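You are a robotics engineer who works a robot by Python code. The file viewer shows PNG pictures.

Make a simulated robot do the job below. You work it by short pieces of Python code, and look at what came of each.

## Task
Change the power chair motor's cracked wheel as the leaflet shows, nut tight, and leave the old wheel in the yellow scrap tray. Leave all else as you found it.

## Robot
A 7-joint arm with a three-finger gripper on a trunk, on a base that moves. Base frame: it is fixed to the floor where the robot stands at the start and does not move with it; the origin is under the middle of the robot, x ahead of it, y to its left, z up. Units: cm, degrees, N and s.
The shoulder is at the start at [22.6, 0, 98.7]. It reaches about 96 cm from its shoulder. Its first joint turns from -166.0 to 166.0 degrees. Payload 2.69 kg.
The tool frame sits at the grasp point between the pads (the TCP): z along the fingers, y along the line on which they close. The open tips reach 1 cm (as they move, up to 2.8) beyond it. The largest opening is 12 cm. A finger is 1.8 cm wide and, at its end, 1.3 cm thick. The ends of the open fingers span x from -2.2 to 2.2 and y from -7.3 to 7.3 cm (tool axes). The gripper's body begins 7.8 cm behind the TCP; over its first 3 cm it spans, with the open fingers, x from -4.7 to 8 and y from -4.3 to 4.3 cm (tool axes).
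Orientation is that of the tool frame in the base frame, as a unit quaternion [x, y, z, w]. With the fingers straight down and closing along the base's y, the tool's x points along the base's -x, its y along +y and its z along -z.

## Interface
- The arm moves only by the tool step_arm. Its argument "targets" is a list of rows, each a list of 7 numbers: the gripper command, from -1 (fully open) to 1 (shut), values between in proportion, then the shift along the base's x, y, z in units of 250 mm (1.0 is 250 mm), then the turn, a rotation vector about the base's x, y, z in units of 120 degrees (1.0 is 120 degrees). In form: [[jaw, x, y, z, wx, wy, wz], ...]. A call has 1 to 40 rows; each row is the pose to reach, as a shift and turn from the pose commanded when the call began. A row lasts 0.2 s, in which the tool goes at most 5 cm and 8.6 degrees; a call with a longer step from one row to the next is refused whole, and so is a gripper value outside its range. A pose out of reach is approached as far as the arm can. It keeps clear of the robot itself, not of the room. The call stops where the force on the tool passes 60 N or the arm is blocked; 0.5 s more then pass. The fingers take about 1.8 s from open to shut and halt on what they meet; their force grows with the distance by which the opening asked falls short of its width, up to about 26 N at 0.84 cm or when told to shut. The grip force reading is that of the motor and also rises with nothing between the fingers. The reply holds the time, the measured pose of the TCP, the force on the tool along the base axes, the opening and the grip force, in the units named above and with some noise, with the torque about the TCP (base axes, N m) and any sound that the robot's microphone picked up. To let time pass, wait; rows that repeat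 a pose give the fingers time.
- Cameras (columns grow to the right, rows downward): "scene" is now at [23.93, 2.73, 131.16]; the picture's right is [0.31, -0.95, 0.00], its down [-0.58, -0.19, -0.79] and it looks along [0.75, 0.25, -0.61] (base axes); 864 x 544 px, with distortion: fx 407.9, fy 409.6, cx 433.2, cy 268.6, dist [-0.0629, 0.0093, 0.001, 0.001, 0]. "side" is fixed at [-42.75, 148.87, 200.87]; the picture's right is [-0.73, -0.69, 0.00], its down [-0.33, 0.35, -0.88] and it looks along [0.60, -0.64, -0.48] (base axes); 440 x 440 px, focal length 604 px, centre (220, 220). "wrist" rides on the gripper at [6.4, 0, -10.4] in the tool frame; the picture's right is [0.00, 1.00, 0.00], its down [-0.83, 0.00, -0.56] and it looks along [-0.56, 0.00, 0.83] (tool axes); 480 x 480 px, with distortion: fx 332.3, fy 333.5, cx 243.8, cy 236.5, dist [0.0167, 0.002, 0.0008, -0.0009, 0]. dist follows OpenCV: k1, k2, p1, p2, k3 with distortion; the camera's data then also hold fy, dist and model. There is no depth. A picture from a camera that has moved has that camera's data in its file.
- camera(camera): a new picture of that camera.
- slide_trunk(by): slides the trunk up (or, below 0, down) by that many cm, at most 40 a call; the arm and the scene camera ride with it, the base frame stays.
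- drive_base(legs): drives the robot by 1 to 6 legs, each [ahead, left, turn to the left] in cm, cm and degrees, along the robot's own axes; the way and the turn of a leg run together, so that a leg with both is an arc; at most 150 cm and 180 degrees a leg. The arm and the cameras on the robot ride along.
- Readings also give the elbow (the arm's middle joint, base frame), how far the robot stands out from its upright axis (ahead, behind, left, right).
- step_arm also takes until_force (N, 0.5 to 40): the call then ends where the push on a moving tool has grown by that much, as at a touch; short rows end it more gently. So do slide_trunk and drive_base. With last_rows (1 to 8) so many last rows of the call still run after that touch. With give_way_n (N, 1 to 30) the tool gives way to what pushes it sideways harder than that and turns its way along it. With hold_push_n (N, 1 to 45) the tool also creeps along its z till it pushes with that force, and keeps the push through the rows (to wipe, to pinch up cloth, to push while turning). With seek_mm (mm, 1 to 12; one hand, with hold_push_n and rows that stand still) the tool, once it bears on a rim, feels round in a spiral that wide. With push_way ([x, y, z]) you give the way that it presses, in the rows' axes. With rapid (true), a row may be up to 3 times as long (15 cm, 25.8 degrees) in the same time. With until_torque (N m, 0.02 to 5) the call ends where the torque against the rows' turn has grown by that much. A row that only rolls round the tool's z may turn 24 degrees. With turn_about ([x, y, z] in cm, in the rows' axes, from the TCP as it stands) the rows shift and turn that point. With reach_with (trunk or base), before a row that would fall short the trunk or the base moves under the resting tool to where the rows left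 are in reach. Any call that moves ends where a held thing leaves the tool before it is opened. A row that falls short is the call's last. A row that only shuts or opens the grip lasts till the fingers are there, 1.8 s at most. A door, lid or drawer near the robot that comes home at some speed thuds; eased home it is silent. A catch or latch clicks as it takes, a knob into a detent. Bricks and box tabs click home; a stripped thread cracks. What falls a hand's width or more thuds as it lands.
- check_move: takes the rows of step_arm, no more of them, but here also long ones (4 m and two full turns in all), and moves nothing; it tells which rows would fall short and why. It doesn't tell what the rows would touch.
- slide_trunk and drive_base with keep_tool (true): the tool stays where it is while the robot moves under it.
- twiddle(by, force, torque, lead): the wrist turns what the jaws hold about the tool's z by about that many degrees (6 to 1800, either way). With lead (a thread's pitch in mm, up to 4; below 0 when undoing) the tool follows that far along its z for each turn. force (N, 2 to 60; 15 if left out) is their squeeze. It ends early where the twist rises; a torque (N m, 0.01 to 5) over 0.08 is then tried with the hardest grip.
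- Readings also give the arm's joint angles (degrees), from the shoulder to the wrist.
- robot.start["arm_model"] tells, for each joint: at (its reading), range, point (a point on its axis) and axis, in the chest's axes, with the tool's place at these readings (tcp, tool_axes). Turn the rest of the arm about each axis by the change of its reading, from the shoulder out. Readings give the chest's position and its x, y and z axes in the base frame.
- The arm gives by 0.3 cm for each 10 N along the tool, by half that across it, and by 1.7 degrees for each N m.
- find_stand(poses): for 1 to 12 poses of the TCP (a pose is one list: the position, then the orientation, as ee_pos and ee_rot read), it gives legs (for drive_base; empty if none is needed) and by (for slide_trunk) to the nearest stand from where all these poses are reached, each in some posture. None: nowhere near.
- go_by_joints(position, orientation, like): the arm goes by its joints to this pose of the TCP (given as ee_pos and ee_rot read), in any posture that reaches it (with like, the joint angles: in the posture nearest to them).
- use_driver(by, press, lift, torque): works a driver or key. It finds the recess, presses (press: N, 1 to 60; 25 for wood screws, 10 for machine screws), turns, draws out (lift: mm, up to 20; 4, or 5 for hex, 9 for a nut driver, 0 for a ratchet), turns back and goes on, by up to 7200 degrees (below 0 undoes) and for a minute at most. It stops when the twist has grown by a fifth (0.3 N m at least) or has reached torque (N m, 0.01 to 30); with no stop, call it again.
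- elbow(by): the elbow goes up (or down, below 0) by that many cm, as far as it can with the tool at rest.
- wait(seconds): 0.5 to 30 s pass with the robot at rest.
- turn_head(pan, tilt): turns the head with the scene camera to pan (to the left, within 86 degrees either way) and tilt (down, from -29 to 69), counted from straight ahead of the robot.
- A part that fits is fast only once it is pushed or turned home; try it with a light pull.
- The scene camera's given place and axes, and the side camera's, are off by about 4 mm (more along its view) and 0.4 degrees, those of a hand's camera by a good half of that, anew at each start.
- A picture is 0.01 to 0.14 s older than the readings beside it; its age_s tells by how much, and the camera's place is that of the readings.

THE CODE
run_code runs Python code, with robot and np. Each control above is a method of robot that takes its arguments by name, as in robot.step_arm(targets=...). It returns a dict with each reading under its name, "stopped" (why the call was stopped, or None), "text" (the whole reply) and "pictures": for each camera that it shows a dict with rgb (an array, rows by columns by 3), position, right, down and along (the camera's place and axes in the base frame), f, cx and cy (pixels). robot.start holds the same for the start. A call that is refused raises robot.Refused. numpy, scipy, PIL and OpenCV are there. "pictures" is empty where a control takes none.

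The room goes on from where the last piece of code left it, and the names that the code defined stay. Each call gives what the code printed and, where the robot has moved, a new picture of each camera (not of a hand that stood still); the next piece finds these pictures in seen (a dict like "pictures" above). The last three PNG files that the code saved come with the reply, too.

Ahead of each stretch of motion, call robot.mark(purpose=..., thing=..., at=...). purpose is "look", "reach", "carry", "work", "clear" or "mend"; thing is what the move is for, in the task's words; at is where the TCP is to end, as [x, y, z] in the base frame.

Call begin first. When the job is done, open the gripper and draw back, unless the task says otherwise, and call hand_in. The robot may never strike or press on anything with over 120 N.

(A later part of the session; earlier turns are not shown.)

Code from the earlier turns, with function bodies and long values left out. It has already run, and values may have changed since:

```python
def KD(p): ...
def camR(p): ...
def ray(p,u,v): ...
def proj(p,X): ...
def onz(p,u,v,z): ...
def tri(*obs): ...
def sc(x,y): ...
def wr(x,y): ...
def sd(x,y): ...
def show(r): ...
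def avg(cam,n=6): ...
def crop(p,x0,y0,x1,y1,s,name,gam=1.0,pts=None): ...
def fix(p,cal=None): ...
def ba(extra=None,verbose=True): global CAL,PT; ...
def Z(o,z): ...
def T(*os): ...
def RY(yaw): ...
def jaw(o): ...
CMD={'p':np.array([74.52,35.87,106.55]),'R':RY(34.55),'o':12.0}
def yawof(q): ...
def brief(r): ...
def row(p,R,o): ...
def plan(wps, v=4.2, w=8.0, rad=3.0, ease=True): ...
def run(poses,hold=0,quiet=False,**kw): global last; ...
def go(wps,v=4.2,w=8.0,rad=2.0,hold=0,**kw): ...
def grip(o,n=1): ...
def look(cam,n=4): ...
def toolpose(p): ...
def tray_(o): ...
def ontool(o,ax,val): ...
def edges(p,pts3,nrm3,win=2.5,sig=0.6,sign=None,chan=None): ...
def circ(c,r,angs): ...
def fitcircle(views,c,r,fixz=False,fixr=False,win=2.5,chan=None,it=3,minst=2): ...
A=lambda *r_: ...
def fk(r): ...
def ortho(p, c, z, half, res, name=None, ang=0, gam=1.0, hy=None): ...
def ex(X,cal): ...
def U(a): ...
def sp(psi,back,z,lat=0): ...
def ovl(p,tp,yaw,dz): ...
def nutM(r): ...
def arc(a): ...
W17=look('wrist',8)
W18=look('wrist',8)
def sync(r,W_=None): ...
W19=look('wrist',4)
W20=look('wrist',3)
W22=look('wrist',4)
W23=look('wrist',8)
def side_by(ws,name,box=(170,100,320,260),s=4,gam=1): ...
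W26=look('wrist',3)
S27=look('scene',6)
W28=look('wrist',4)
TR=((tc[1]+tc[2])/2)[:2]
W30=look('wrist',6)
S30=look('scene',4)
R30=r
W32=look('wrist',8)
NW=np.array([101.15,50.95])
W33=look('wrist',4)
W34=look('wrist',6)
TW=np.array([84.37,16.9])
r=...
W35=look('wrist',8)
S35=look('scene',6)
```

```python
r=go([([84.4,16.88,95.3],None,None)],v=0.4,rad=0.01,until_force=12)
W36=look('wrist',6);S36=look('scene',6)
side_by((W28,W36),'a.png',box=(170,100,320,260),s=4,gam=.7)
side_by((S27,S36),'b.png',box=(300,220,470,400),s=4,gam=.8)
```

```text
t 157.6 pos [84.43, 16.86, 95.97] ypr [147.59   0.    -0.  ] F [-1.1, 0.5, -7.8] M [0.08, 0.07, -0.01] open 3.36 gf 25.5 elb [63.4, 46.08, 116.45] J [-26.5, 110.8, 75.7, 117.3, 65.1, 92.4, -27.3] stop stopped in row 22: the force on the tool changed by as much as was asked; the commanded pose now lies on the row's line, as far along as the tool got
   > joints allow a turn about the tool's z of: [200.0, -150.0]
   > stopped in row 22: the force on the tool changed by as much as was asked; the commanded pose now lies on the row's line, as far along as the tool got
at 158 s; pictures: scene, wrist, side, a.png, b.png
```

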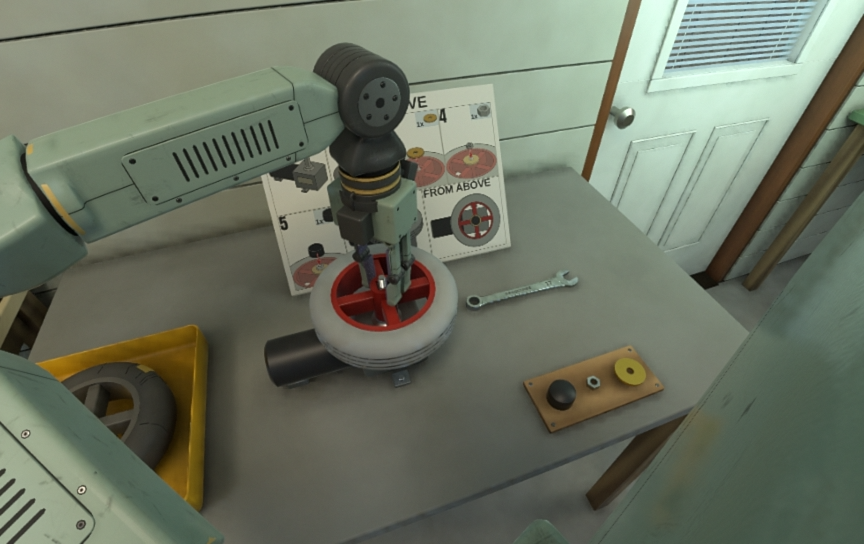

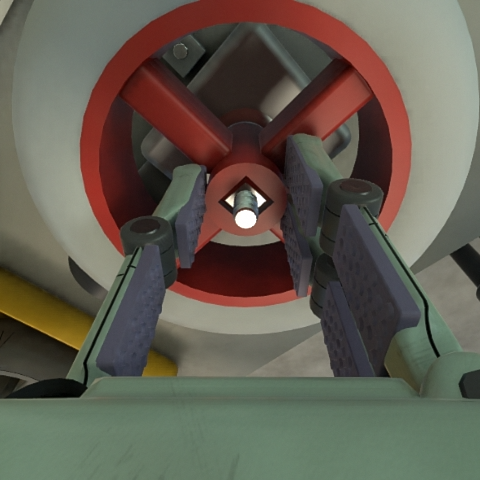

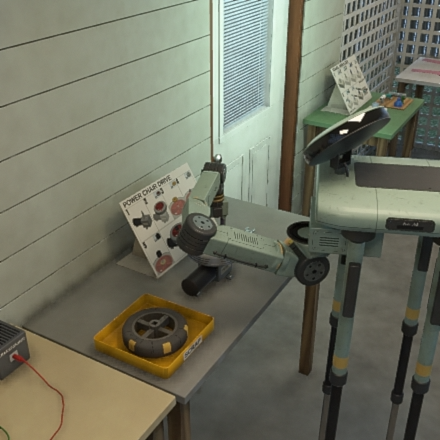

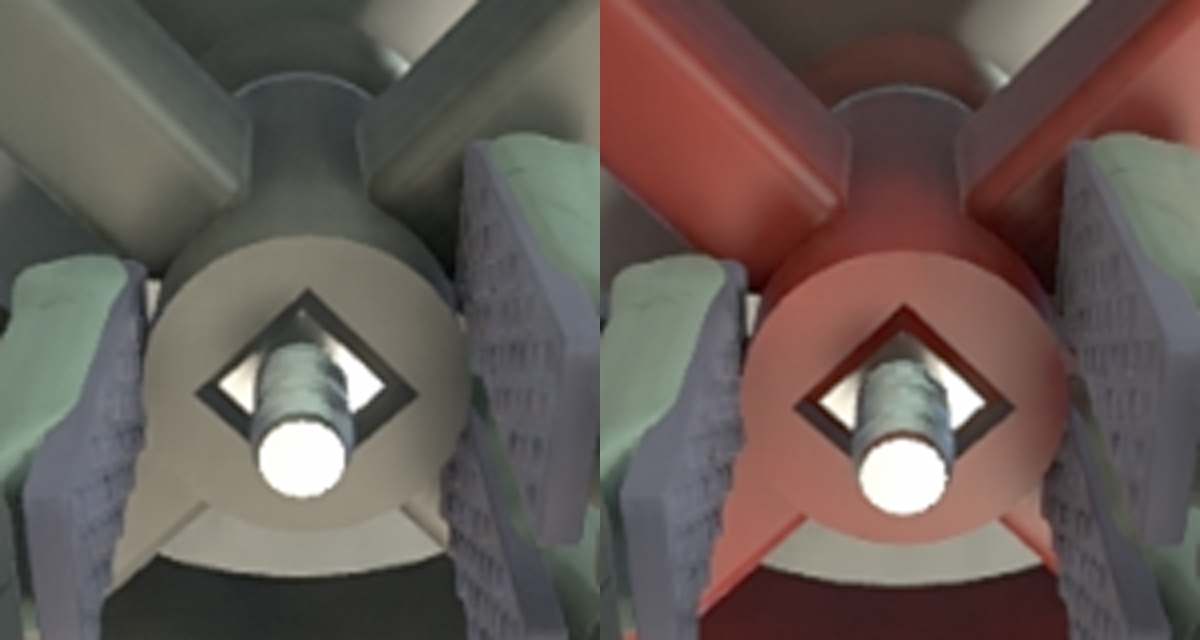

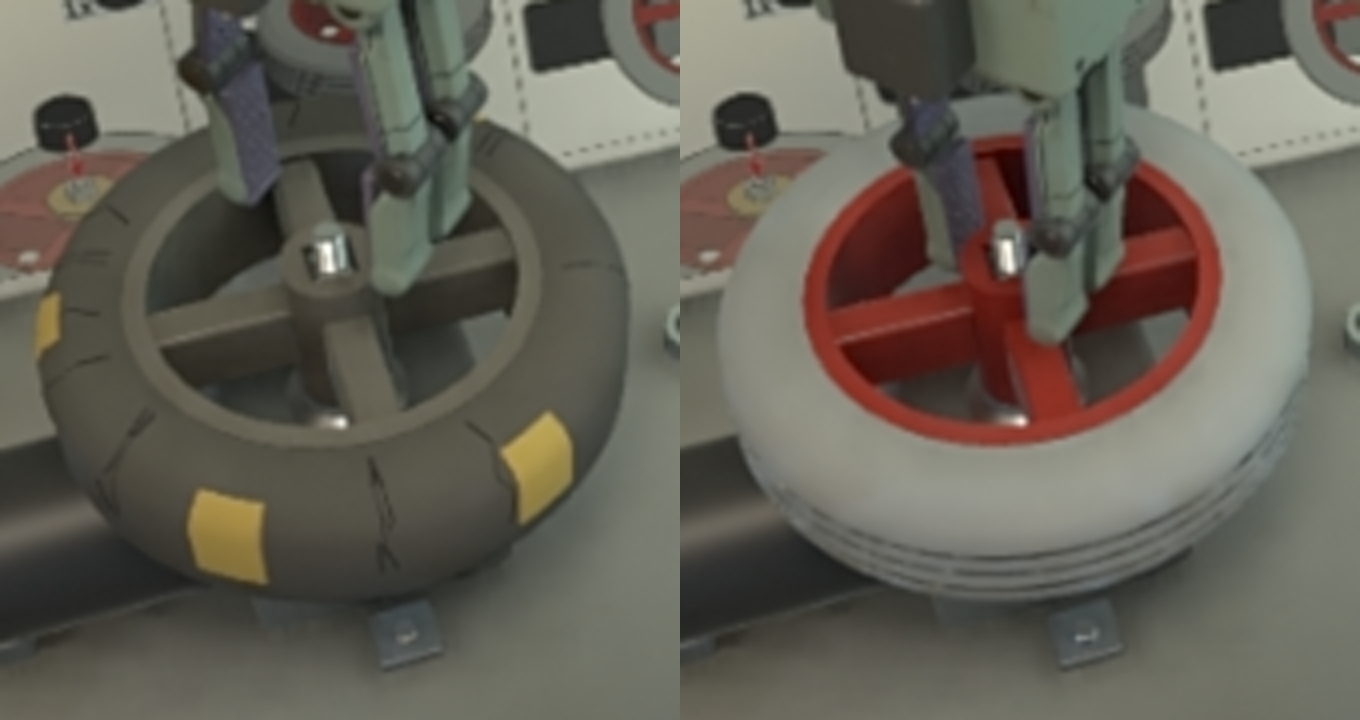

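```python
CMD['p']=np.array([84.4,16.88,95.97])
robot.mark(purpose='clear',thing='new wheel',at=[84.4,16.88,100])
r=grip(4.8)
W37=look('wrist',6);R37=r
robot.mark(purpose='reach',thing='washer',at=[74.95,-17.6,84.17])
print(fitcircle([(W26,A((0,360)))],[74.9,-17.6,82.0],2.2,fixz=True,chan=[-1,0,1],win=4,it=4))
r=go([([84.4,16.88,100.6],None,None),([77,-9,98],None,5.6),([75.0,-17.55,91],None,5.6),([75.0,-17.55,84.2],None,5.6)],rad=2.5)
W38=look('wrist',4)
side_by((W26,W38),'a.png')
```

```text
t 158.7 pos [84.32, 16.86, 95.92] ypr [147.59   0.    -0.  ] F [1.4, -0.7, 1.0] M [-0.06, -0.04, 0.0] open 4.83 gf 0.9 elb [63.35, 46.11, 116.41] J [-26.5, 110.8, 75.8, 117.3, 65.2, 92.3, -27.3] stop None
   > mean force: [0.12, -0.02, -1.63]
   > joints allow a turn about the tool's z of: [200.0, -150.0]
(array([ 74.937, -17.637,  82.   ,   2.223]), 0.1, 90)
t 162.1 pos [75.01, -17.57, 84.04] ypr [147.95  -0.08  -0.14] F [1.2, 0.3, 0.1] M [0.01, -0.01, 0.04] open 5.52 gf 0.1 elb [79.35, 18.05, 110.9] J [29.6, 103.4, 92.8, 108.5, 78.3, 83.3, -70.5] stop None
   > joints allow a turn about the tool's z of: [240.0, -110.0]
at 162 s; pictures: scene, wrist, side, a.png
```

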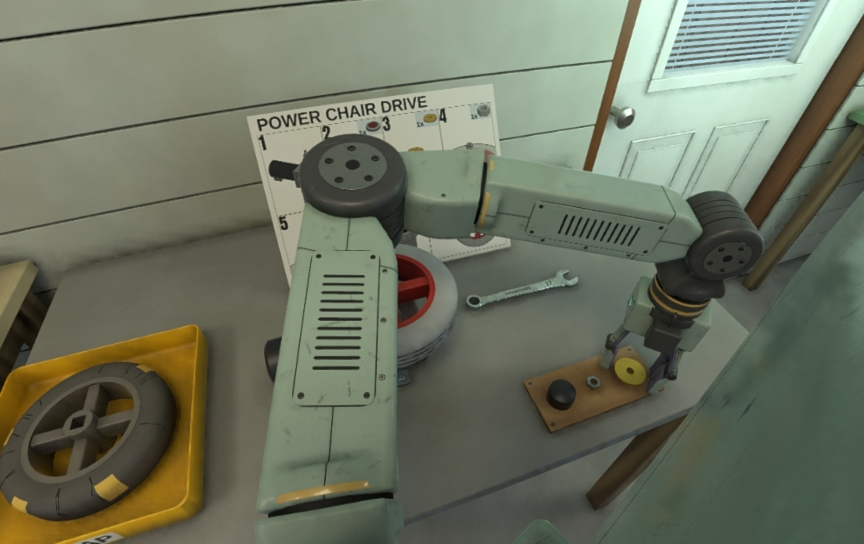

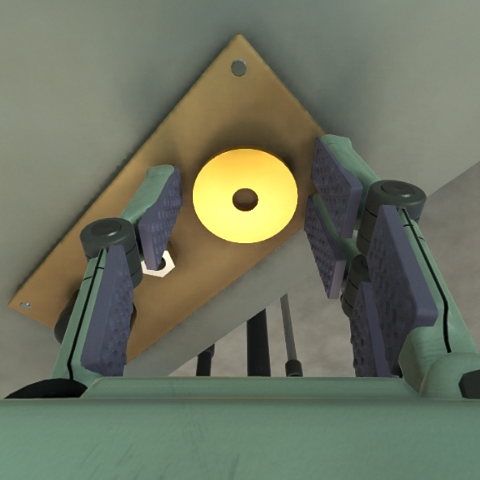

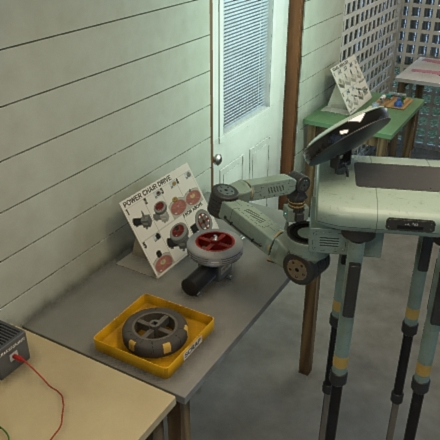

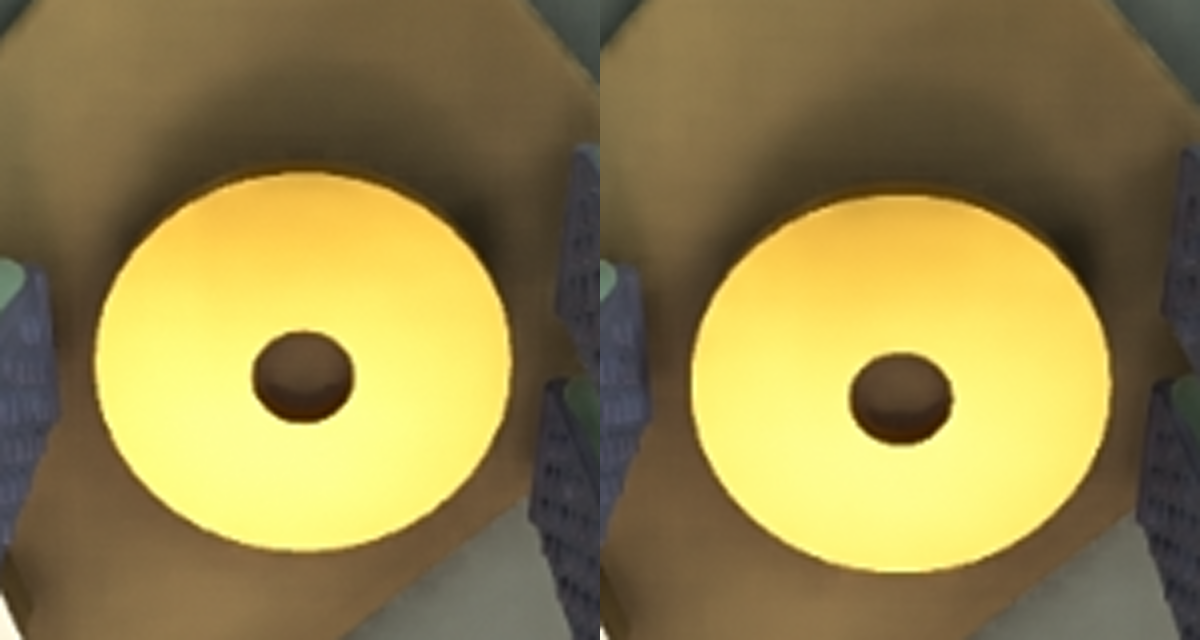

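```python
p=CMD['p']+np.r_[0.17*U(148),0.03]
r=run([(p,CMD['R'],5.2),(p,CMD['R'],0)])
assert 4.0<r['opening']<4.6
W39=look('wrist',4)
robot.mark(purpose='carry',thing='washer',at=[84.24,16.96,96.7])
r=go([(p+[0,0,4],None,None),([77,-8,99.5],None,None),([84.24,17.0,100.6],None,None),([84.24,17.0,98.6],None,None)],rad=2.5,hold=1)
W40=look('wrist',8);R40=r
side_by((W23,W39,W40),'a.png',s=3)
def rel(w,c):  # point relative to the tool pose of picture w
    t,R=toolpose(w); return np.array(c[:3])-t
RA=A((250,405),(118,170))
rim37=fitcircle([(W37,RA)],[84.2,16.9,93.4],6.9,win=8,it=6,chan=[-1,1,1]);print(rim37)
rim40=fitcircle([(W40,RA)],[84.2,16.9,93.4],6.9,win=8,it=6,chan=[-1,1,1]);print(rim40)
for w in (W37,W40):
    print(fitcircle([(w,RA)],[84.2,16.9,93.4],6.9,fixr=True,win=8,it=6,chan=[-1,1,1]),toolpose(w)[0])
print('stud',fitcircle([(W37,A((0,360)))],[84.2,16.9,95.55],0.44,fixz=True,win=4,it=5,chan=[-1,-1,-1]))
print('hub',fitcircle([(W37,A((260,400),(100,200)))],[84.2,16.9,94.17],1.7,fixz=True,win=4,it=5))
print('washer',fitcircle([(W40,A((0,360)))],[84.2,16.9,toolpose(W40)[0][2]-2.1],2.2,fixr=True,win=5,it=5,chan=[-1,0,1]))
```

```text
t 163.2 pos [74.73, -17.47, 84.04] ypr [147.84  -0.08  -0.14] F [0.0, -0.4, -0.4] M [-0.01, -0.01, 0.02] open 4.23 gf 25.6 elb [79.16, 18.21, 111.46] J [29.5, 103.5, 92.7, 109.0, 78.2, 83.2, -70.8] stop None
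   > joints allow a turn about the tool's z of: [240.0, -110.0]
t 166.4 pos [84.22, 16.88, 98.34] ypr [147.73   0.05   0.25] F [-0.3, -0.1, -0.1] M [0.04, 0.01, 0.01] open 4.23 gf 25.4 elb [64.59, 46.12, 114.62] J [-24.7, 107.0, 70.5, 115.4, 66.0, 99.6, -29.1] stop None
   > joints allow a turn about the tool's z of: [200.0, -150.0]
(array([84.533, 16.685, 93.895,  6.635]), 0.13, 47)
(array([84.392, 16.789, 93.694,  6.769]), 0.11, 46)
(array([84.321, 16.817, 93.395,  6.9  ]), 0.13, 47) [84.417 16.692 95.918]
(array([84.287, 16.853, 93.401,  6.9  ]), 0.11, 46) [84.312 16.852 98.307]
stud (array([84.298, 16.847, 95.55 ,  0.407]), 0.1, 90)
hub (array([84.293, 16.849, 94.17 ,  1.698]), 0.11, 60)
washer (array([84.429, 16.777, 96.302,  2.2  ]), 0.27, 90)
at 166 s; pictures: scene, wrist, side, a.png
```

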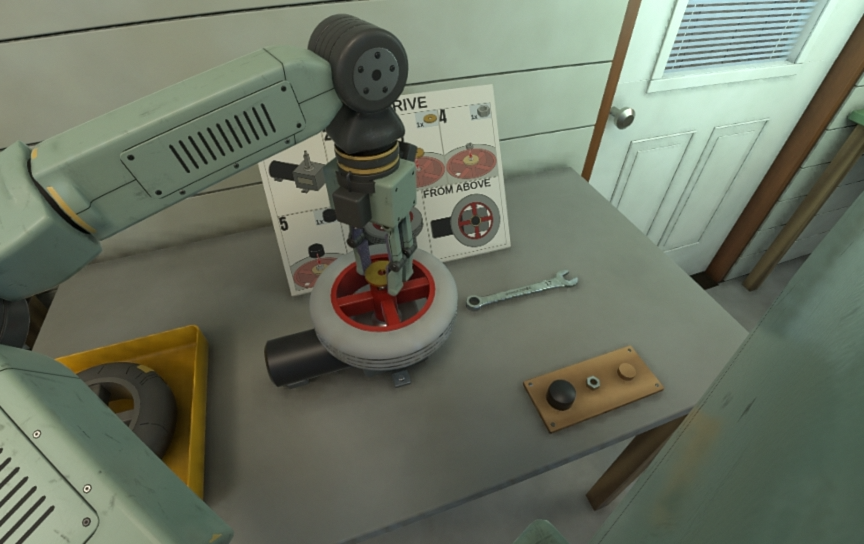

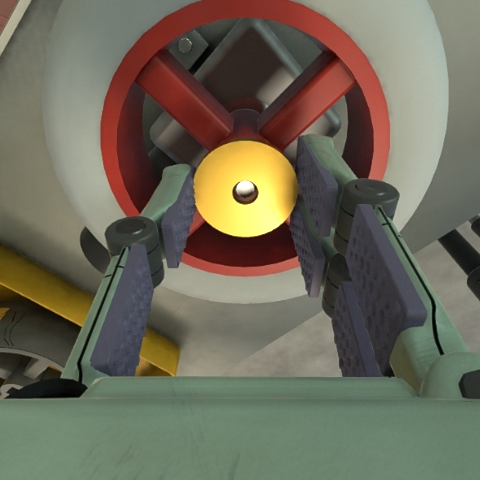

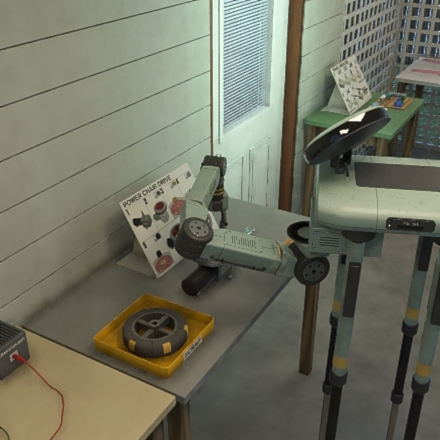

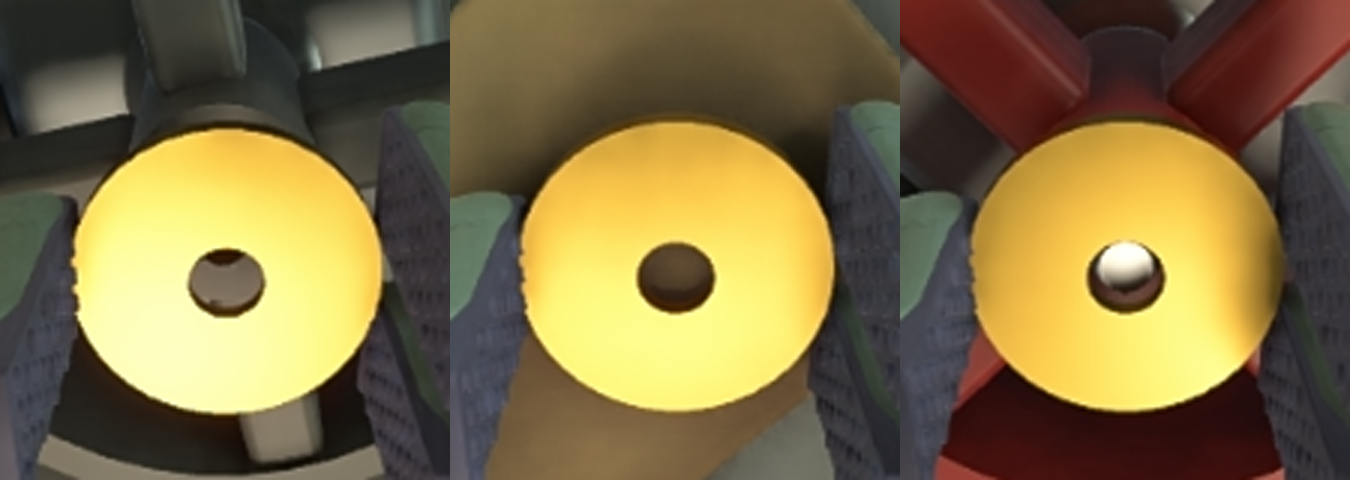

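```python
print('stud',fitcircle([(W40,A((50,250)))],[84.27,16.88,95.55],0.41,fixz=True,fixr=True,win=2.5,it=5,chan=[-1,-1,-1]))
print('hole',fitcircle([(W40,A((10,285)))],[84.43,16.78,96.28],0.55,fixz=True,win=2.5,it=5,chan=[1,0,-1]))
o1=ortho(W40,[84.3,16.85],96.28,1.5,0.004,'a.png',148,0.8)
```

```text
stud (array([84.297, 16.871, 95.55 ,  0.41 ]), 0.09, 22)
hole (array([84.446, 16.776, 96.28 ,  0.531]), 0.07, 69)
at 166 s; pictures: a.png
```

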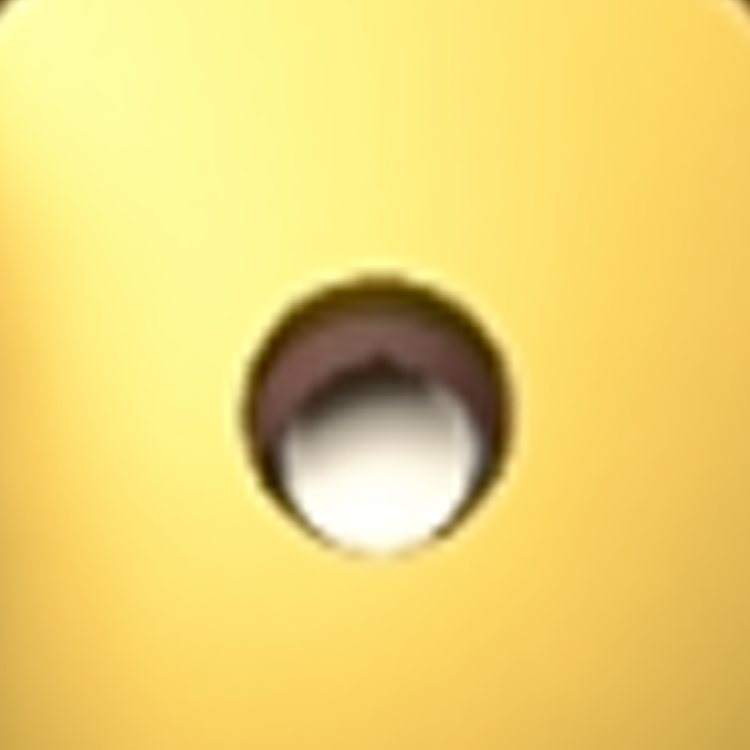

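```python
r=go([([84.11,17.05,98.5],None,None),([84.11,17.05,96.2],None,None)],v=0.17,rad=0.01,until_force=4)
W41=look('wrist',6);S41=look('scene',4)
side_by((W22,W40,W41),'a.png',s=3)
print(toolpose(W41)[0])
```

```text
t 169.6 pos [84.07, 16.94, 96.57] ypr [147.84  -0.03   0.11] F [0.3, 0.0, -0.1] M [0.02, -0.01, -0.02] open 4.23 gf 25.0 elb [64.41, 46.46, 114.05] J [-25.3, 105.9, 72.0, 117.3, 67.5, 98.2, -29.6] stop stopped in row 13: the force on the tool changed by as much as was asked; the commanded pose now lies on the row's line, as far along as the tool got
   > joints allow a turn about the tool's z of: [200.0, -150.0]
   > stopped in row 13: the force on the tool changed by as much as was asked; the commanded pose now lies on the row's line, as far along as the tool got
[84.077 16.83  96.622]
at 170 s; pictures: scene, wrist, side, a.png
```

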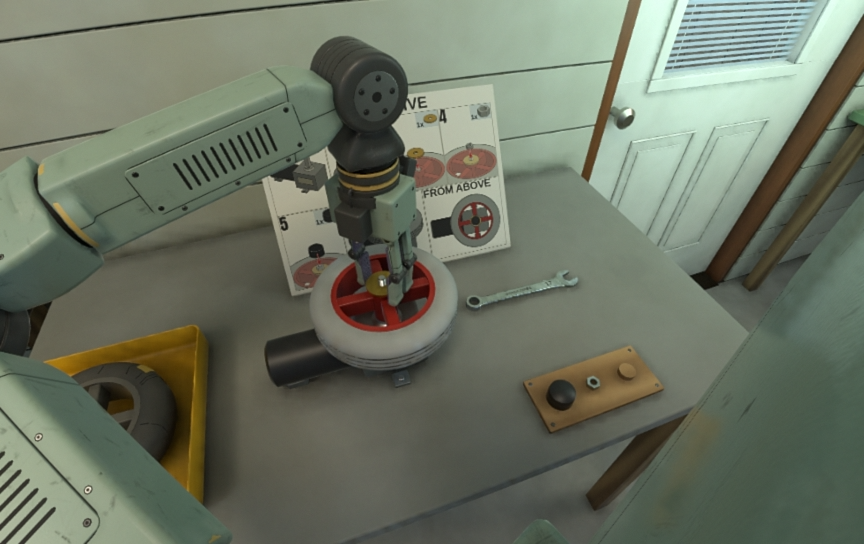

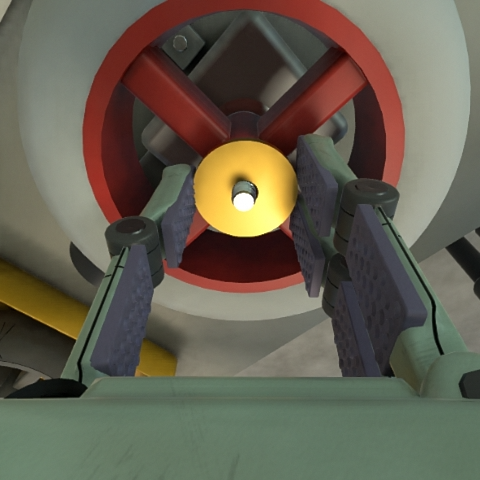

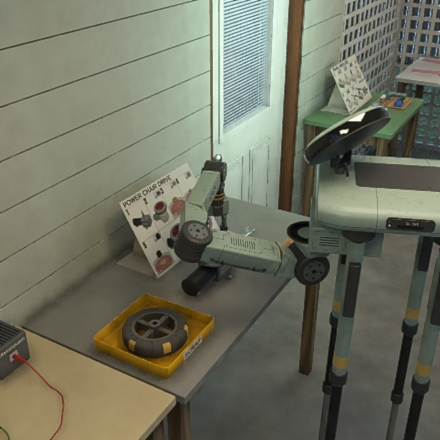

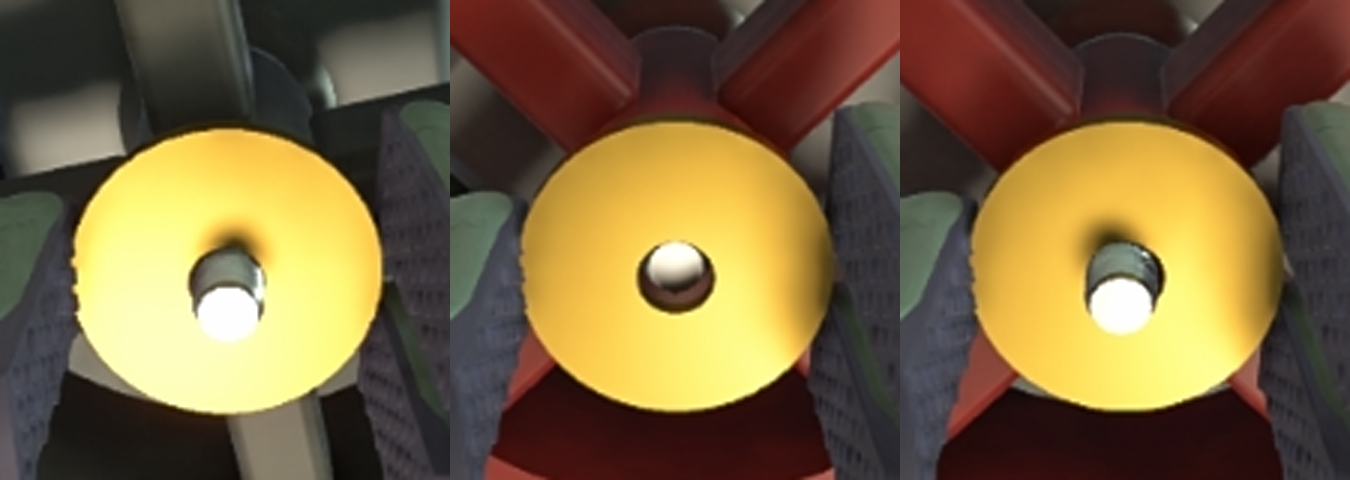

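```python
CMD['p']=np.array([84.11,17.05,96.6])
robot.mark(purpose='clear',thing='washer',at=[84.11,17.05,100])
r=grip(5.4)
W42=look('wrist',6)
robot.mark(purpose='reach',thing='nut',at=[73.95,-11.8,83.66])
r=go([([84.11,17.05,100.6],None,None),([76.5,-5,98],158,3.2),([73.98,-11.8,91],162.8,3.0),([73.98,-11.8,83.8],162.8,3.0)],rad=2.5,hold=1)
W43=look('wrist',6)
side_by((W17,W20,W43),'a.png',box=(200,140,290,240),s=5,gam=.8)
print(toolpose(W43)[0],fk(r))
o1=ortho(W43,toolpose(W43)[0],81.42,2,0.005,'b.png',162.8,0.8)
```

```text
t 170.1 pos [84.07, 16.94, 96.57] ypr [147.84  -0.03   0.11] F [0.5, 0.3, 0.0] M [0.01, 0.02, -0.01] open 5.36 gf 0.0 elb [64.41, 46.46, 114.05] J [-25.3, 105.9, 72.0, 117.3, 67.5, 98.2, -29.6] stop None
   > mean force: [0.1, 0.08, 0.12]
   > joints allow a turn about the tool's z of: [200.0, -150.0]
t 173.3 pos [73.95, -11.92, 83.88] ypr [162.51   0.19   0.26] F [0.3, 0.3, -0.8] M [0.03, -0.01, 0.0] open 3.08 gf 0.1 elb [78.82, 23.75, 111.91] J [20.6, 104.4, 91.7, 118.5, 77.9, 81.8, -86.0] stop None
   > joints allow a turn about the tool's z of: [260.0, -90.0]
[ 73.979 -12.017  83.768] (array([ 73.884, -11.917,  83.963]), array([162.439,   0.137,   0.102]))
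at 173 s; pictures: scene, wrist, side, a.png, b.png
```

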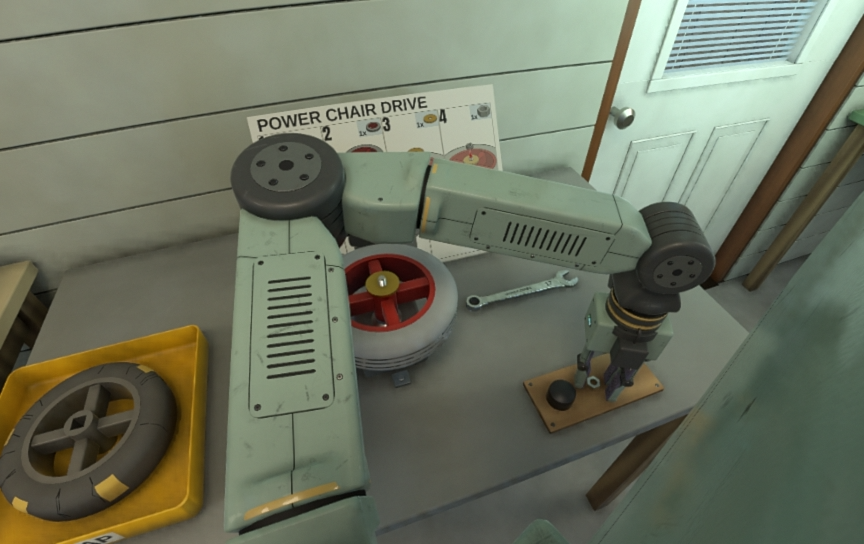

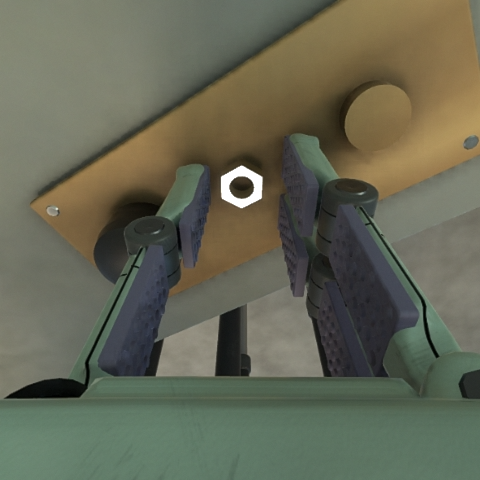

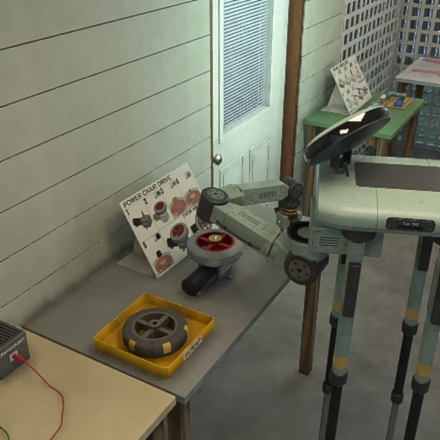

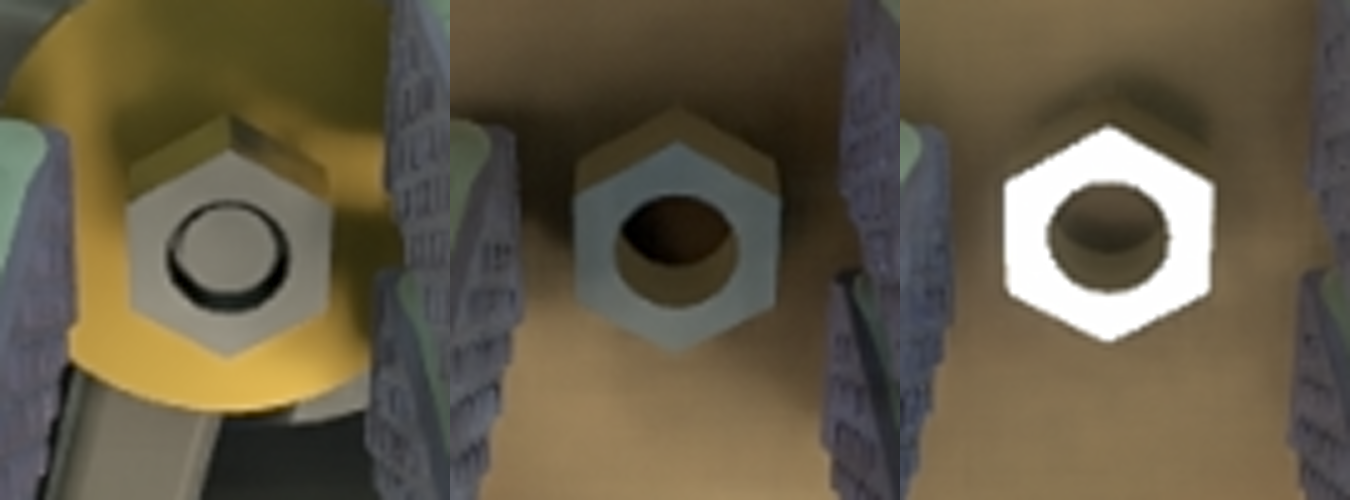

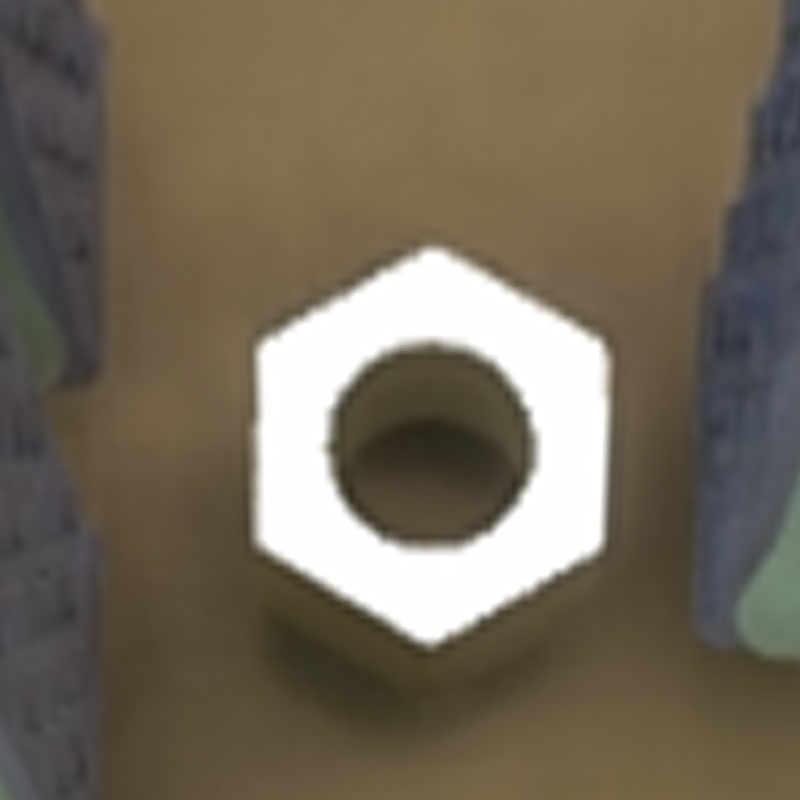

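```python
p=CMD['p']+np.r_[-0.06*U(162.8)+0.1*U(72.8),-0.15]
r=run([(p,CMD['R'],2.6),(p,CMD['R'],0)])
W44=look('wrist',4)
assert 1.55<r['opening']<1.85
robot.mark(purpose='carry',thing='nut',at=[84.2,16.95,98.4])
r=go([(p+[0,0,4],None,None),([76.5,-4,100],170,None),([84.2,17.0,101],180,None),([84.2,17.0,99.1],180,None)],rad=2.5,hold=1)
W45=look('wrist',8);R45=r
side_by((W19,W44,W45),'a.png',box=(200,140,290,240),s=5,gam=.8)
t=toolpose(W45)[0];print(t,fk(r))
print('washer',fitcircle([(W45,A((290,430)))],[84.25,16.85,94.58],2.2,fixz=True,win=5,it=5,chan=[0,-1,0]))
print('washer42',fitcircle([(W42,A((0,360)))],[84.25,16.85,94.58],2.2,fixz=True,win=5,it=5,chan=[0,-1,0]))
print('stud42',fitcircle([(W42,A((0,360)))],[84.25,16.85,95.55],0.41,fixz=True,win=4,it=5,chan=[0,0,-1]))
o1=ortho(W45,t,t[2]-2.25,2,0.005,'b.png',180,1)
```

```text
t 174.2 pos [74.04, -11.75, 83.42] ypr [162.51   0.21   0.15] F [-0.4, 0.4, 0.1] M [0.01, -0.01, 0.02] open 1.67 gf 25.7 elb [79.04, 23.77, 111.52] J [20.4, 104.2, 91.9, 118.5, 78.1, 81.6, -85.9] stop None
   > joints allow a turn about the tool's z of: [260.0, -90.0]
t 177.4 pos [84.24, 16.98, 98.97] ypr [179.77  -0.11   0.11] F [0.3, -0.2, -0.4] M [-0.02, -0.02, -0.02] open 1.67 gf 25.9 elb [64.13, 46.22, 114.97] J [-25.0, 107.5, 69.8, 115.0, 65.3, 100.0, -60.8] stop None
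   > joints allow a turn about the tool's z of: [230.0, -120.0]
[84.125 16.936 99.025] (array([84.277, 17.079, 99.134]), array([179.927,   0.058,   0.104]))
washer (array([83.484, 16.515, 94.58 ,  2.814]), 0.59, 32)
washer42 (array([84.19 , 16.762, 94.58 ,  2.197]), 0.1, 90)
stud42 (array([84.299, 16.771, 95.55 ,  0.406]), 0.1, 90)
at 177 s; pictures: scene, wrist, side, a.png, b.png
```

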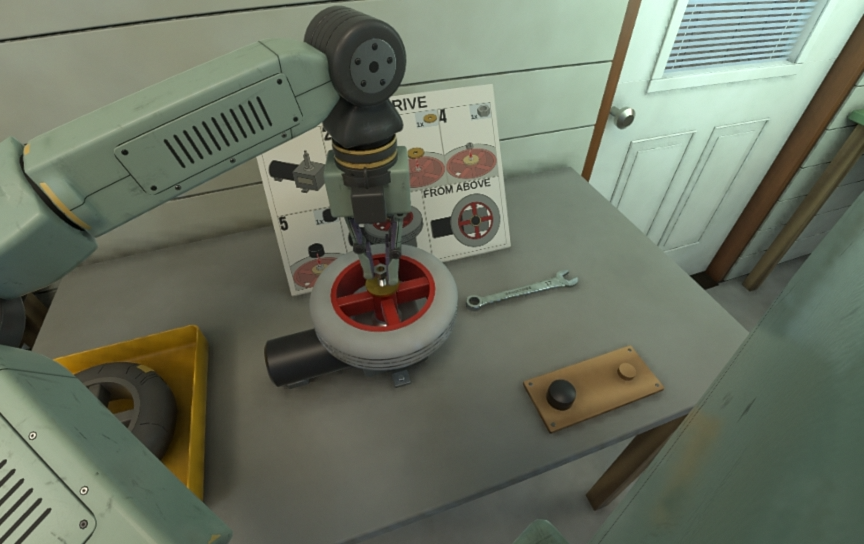

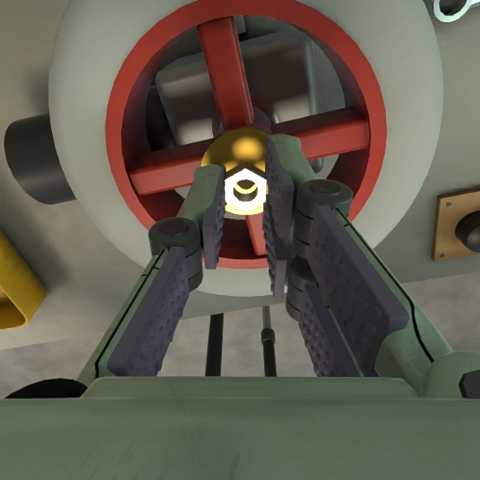

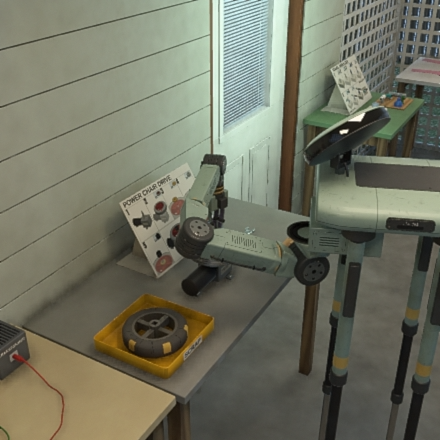

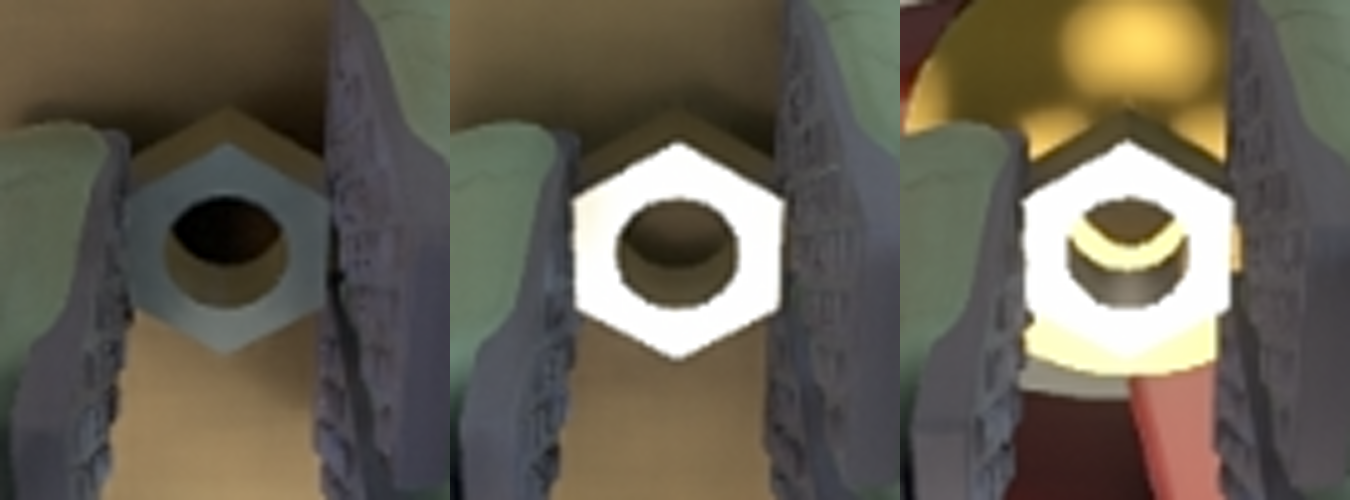

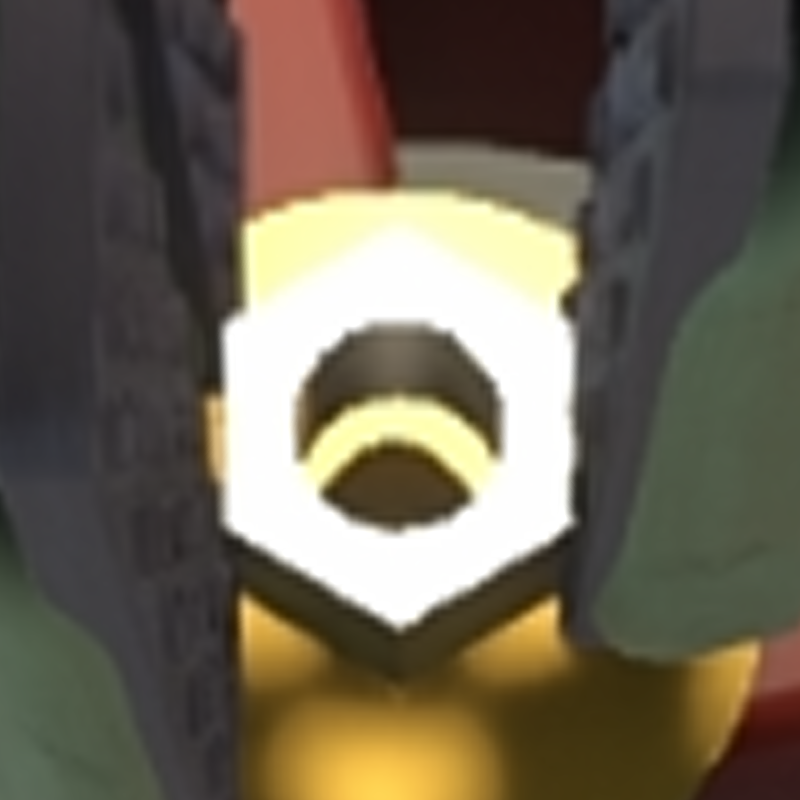

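```python
r=go([([84.08,16.99,99.0],None,None),([84.08,16.99,97.7],None,None)],v=0.13,rad=0.01,until_force=4)
W46=look('wrist',6)
side_by((W18,W45,W46),'a.png',box=(200,140,290,240),s=5,gam=.8)
t=toolpose(W46)[0];print(t,fk(r))
o1=ortho(W46,t,t[2]-2.15,2,0.005,'b.png',180,1)
```

```text
t 180.2 pos [84.15, 17.03, 98.09] ypr [179.77  -0.     0.11] F [0.6, -0.2, 0.3] M [0.03, -0.02, 0.0] open 1.67 gf 25.8 elb [64.19, 46.56, 114.6] J [-25.2, 106.9, 70.5, 116.1, 66.0, 99.2, -61.1] stop stopped in row 11: the force on the tool changed by as much as was asked; the commanded pose now lies on the row's line, as far along as the tool got
   > joints allow a turn about the tool's z of: [240.0, -120.0]
   > stopped in row 11: the force on the tool changed by as much as was asked; the commanded pose now lies on the row's line, as far along as the tool got
[84.05  17.016 98.266] (array([84.112, 16.991, 98.248]), array([179.761,   0.028,   0.037]))
at 180 s; pictures: scene, wrist, side, a.png, b.png
```

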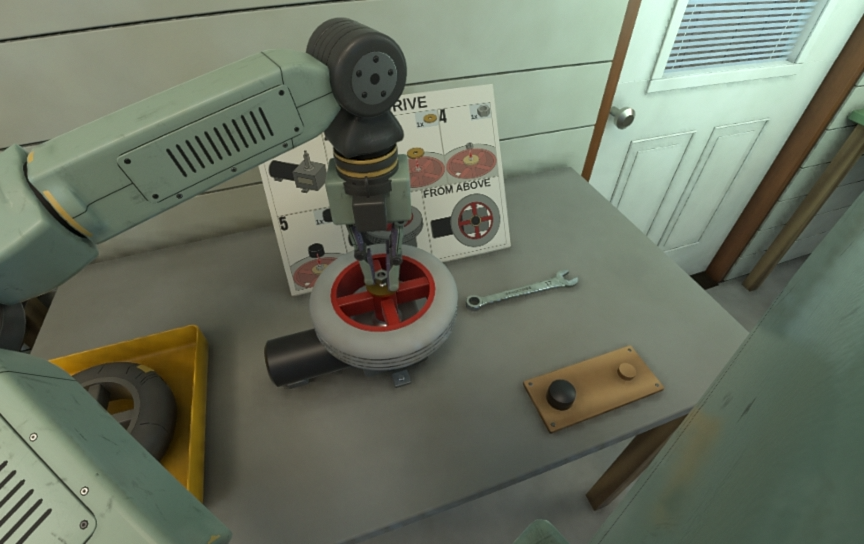

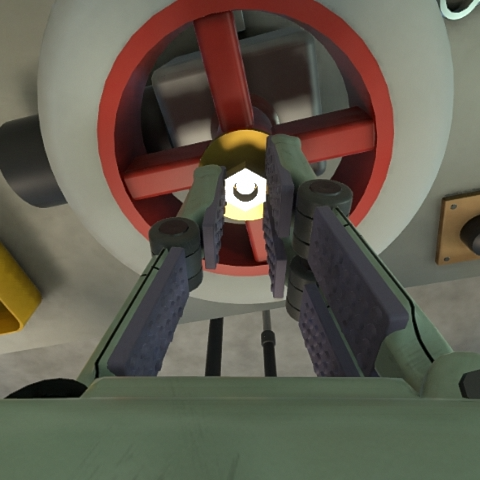

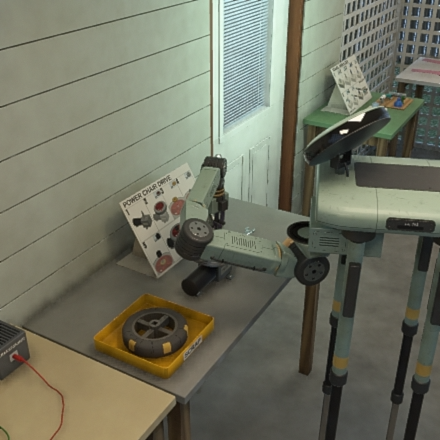

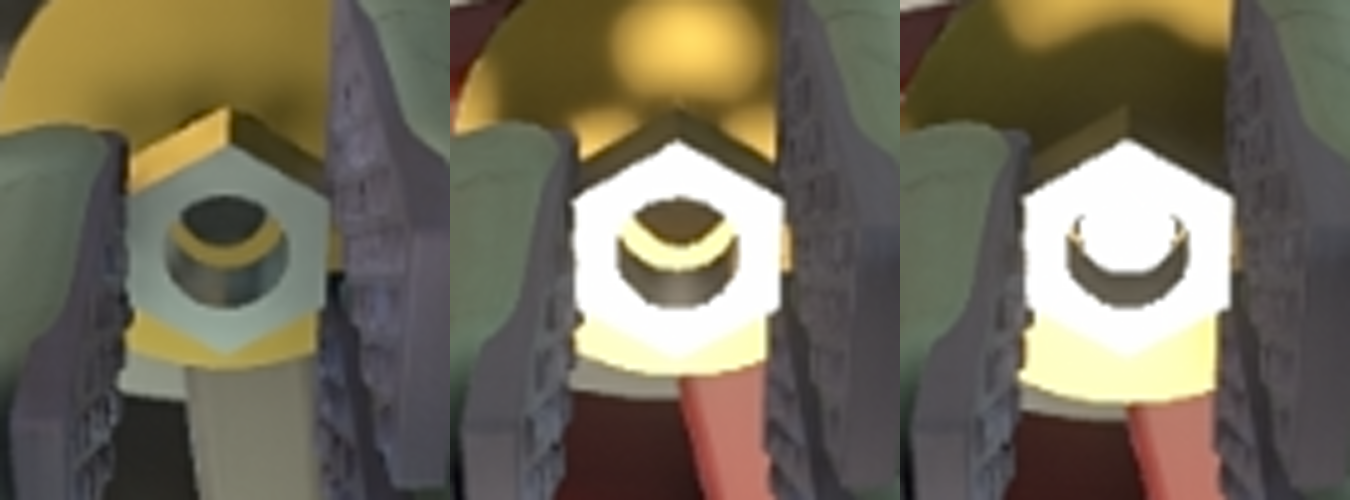

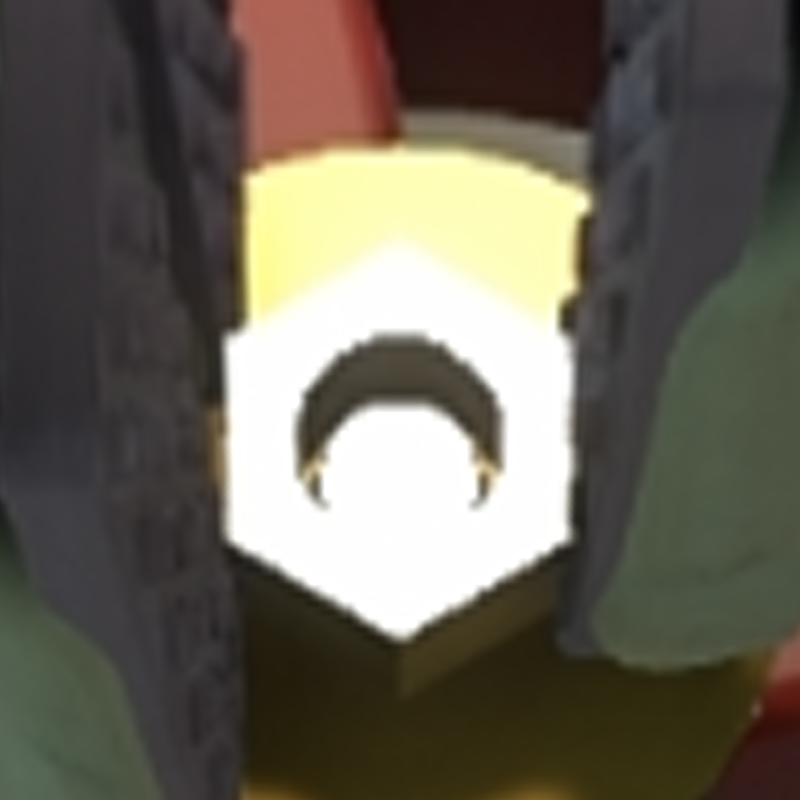

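```python
CMD['p']=np.array([84.1,17.0,98.2])
robot.mark(purpose='work',thing='nut (start the thread)',at=[84.1,17.0,97.5])
p=CMD['p'].copy()
r=run([(p-[0,0,0.075*k/12],RY(180-178*k/12),0) for k in range(1,13)],hold_push_n=4)
W47=look('wrist',4);z0=r['ee_pos'][2]
p=CMD['p'].copy()
r=run([(p+[0,0,0.1*k],CMD['R'],0) for k in range(1,6)],until_force=8)
W48=look('wrist',4)
side_by((W46,W47,W48),'a.png',box=(200,140,290,240),s=5,gam=.8)
print(toolpose(W47)[0],toolpose(W48)[0])
```

```text
t 183.1 pos [84.14, 16.94, 98.01] ypr [ 1.95 -0.35 -0.11] F [7.6, 1.2, 1.9] M [-0.01, -0.23, -0.01] open 1.67 gf 25.8 elb [68.65, 45.42, 104.75] J [-17.6, 90.1, 60.1, 116.3, 76.1, 116.2, 110.6] stop None
   > joints allow a turn about the tool's z of: [60.0, -290.0]
t 184.8 pos [84.14, 16.93, 98.01] ypr [ 1.83 -0.34  0.01] F [3.4, 2.7, -3.0] M [0.09, -0.11, 0.03] open 1.67 gf 26.0 elb [66.65, 46.38, 109.27] J [-21.5, 97.6, 65.2, 116.3, 71.9, 108.1, 113.2] stop stopped in row 5: the force on the tool changed by as much as was asked; the commanded pose now lies on the row's line, as far along as the tool got
   > joints allow a turn about the tool's z of: [60.0, -290.0]
   > stopped in row 5: the force on the tool changed by as much as was asked; the commanded pose now lies on the row's line, as far along as the tool got
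[84.202 16.964 98.044] [84.201 16.959 98.044]
at 185 s; pictures: scene, wrist, side, a.png
```

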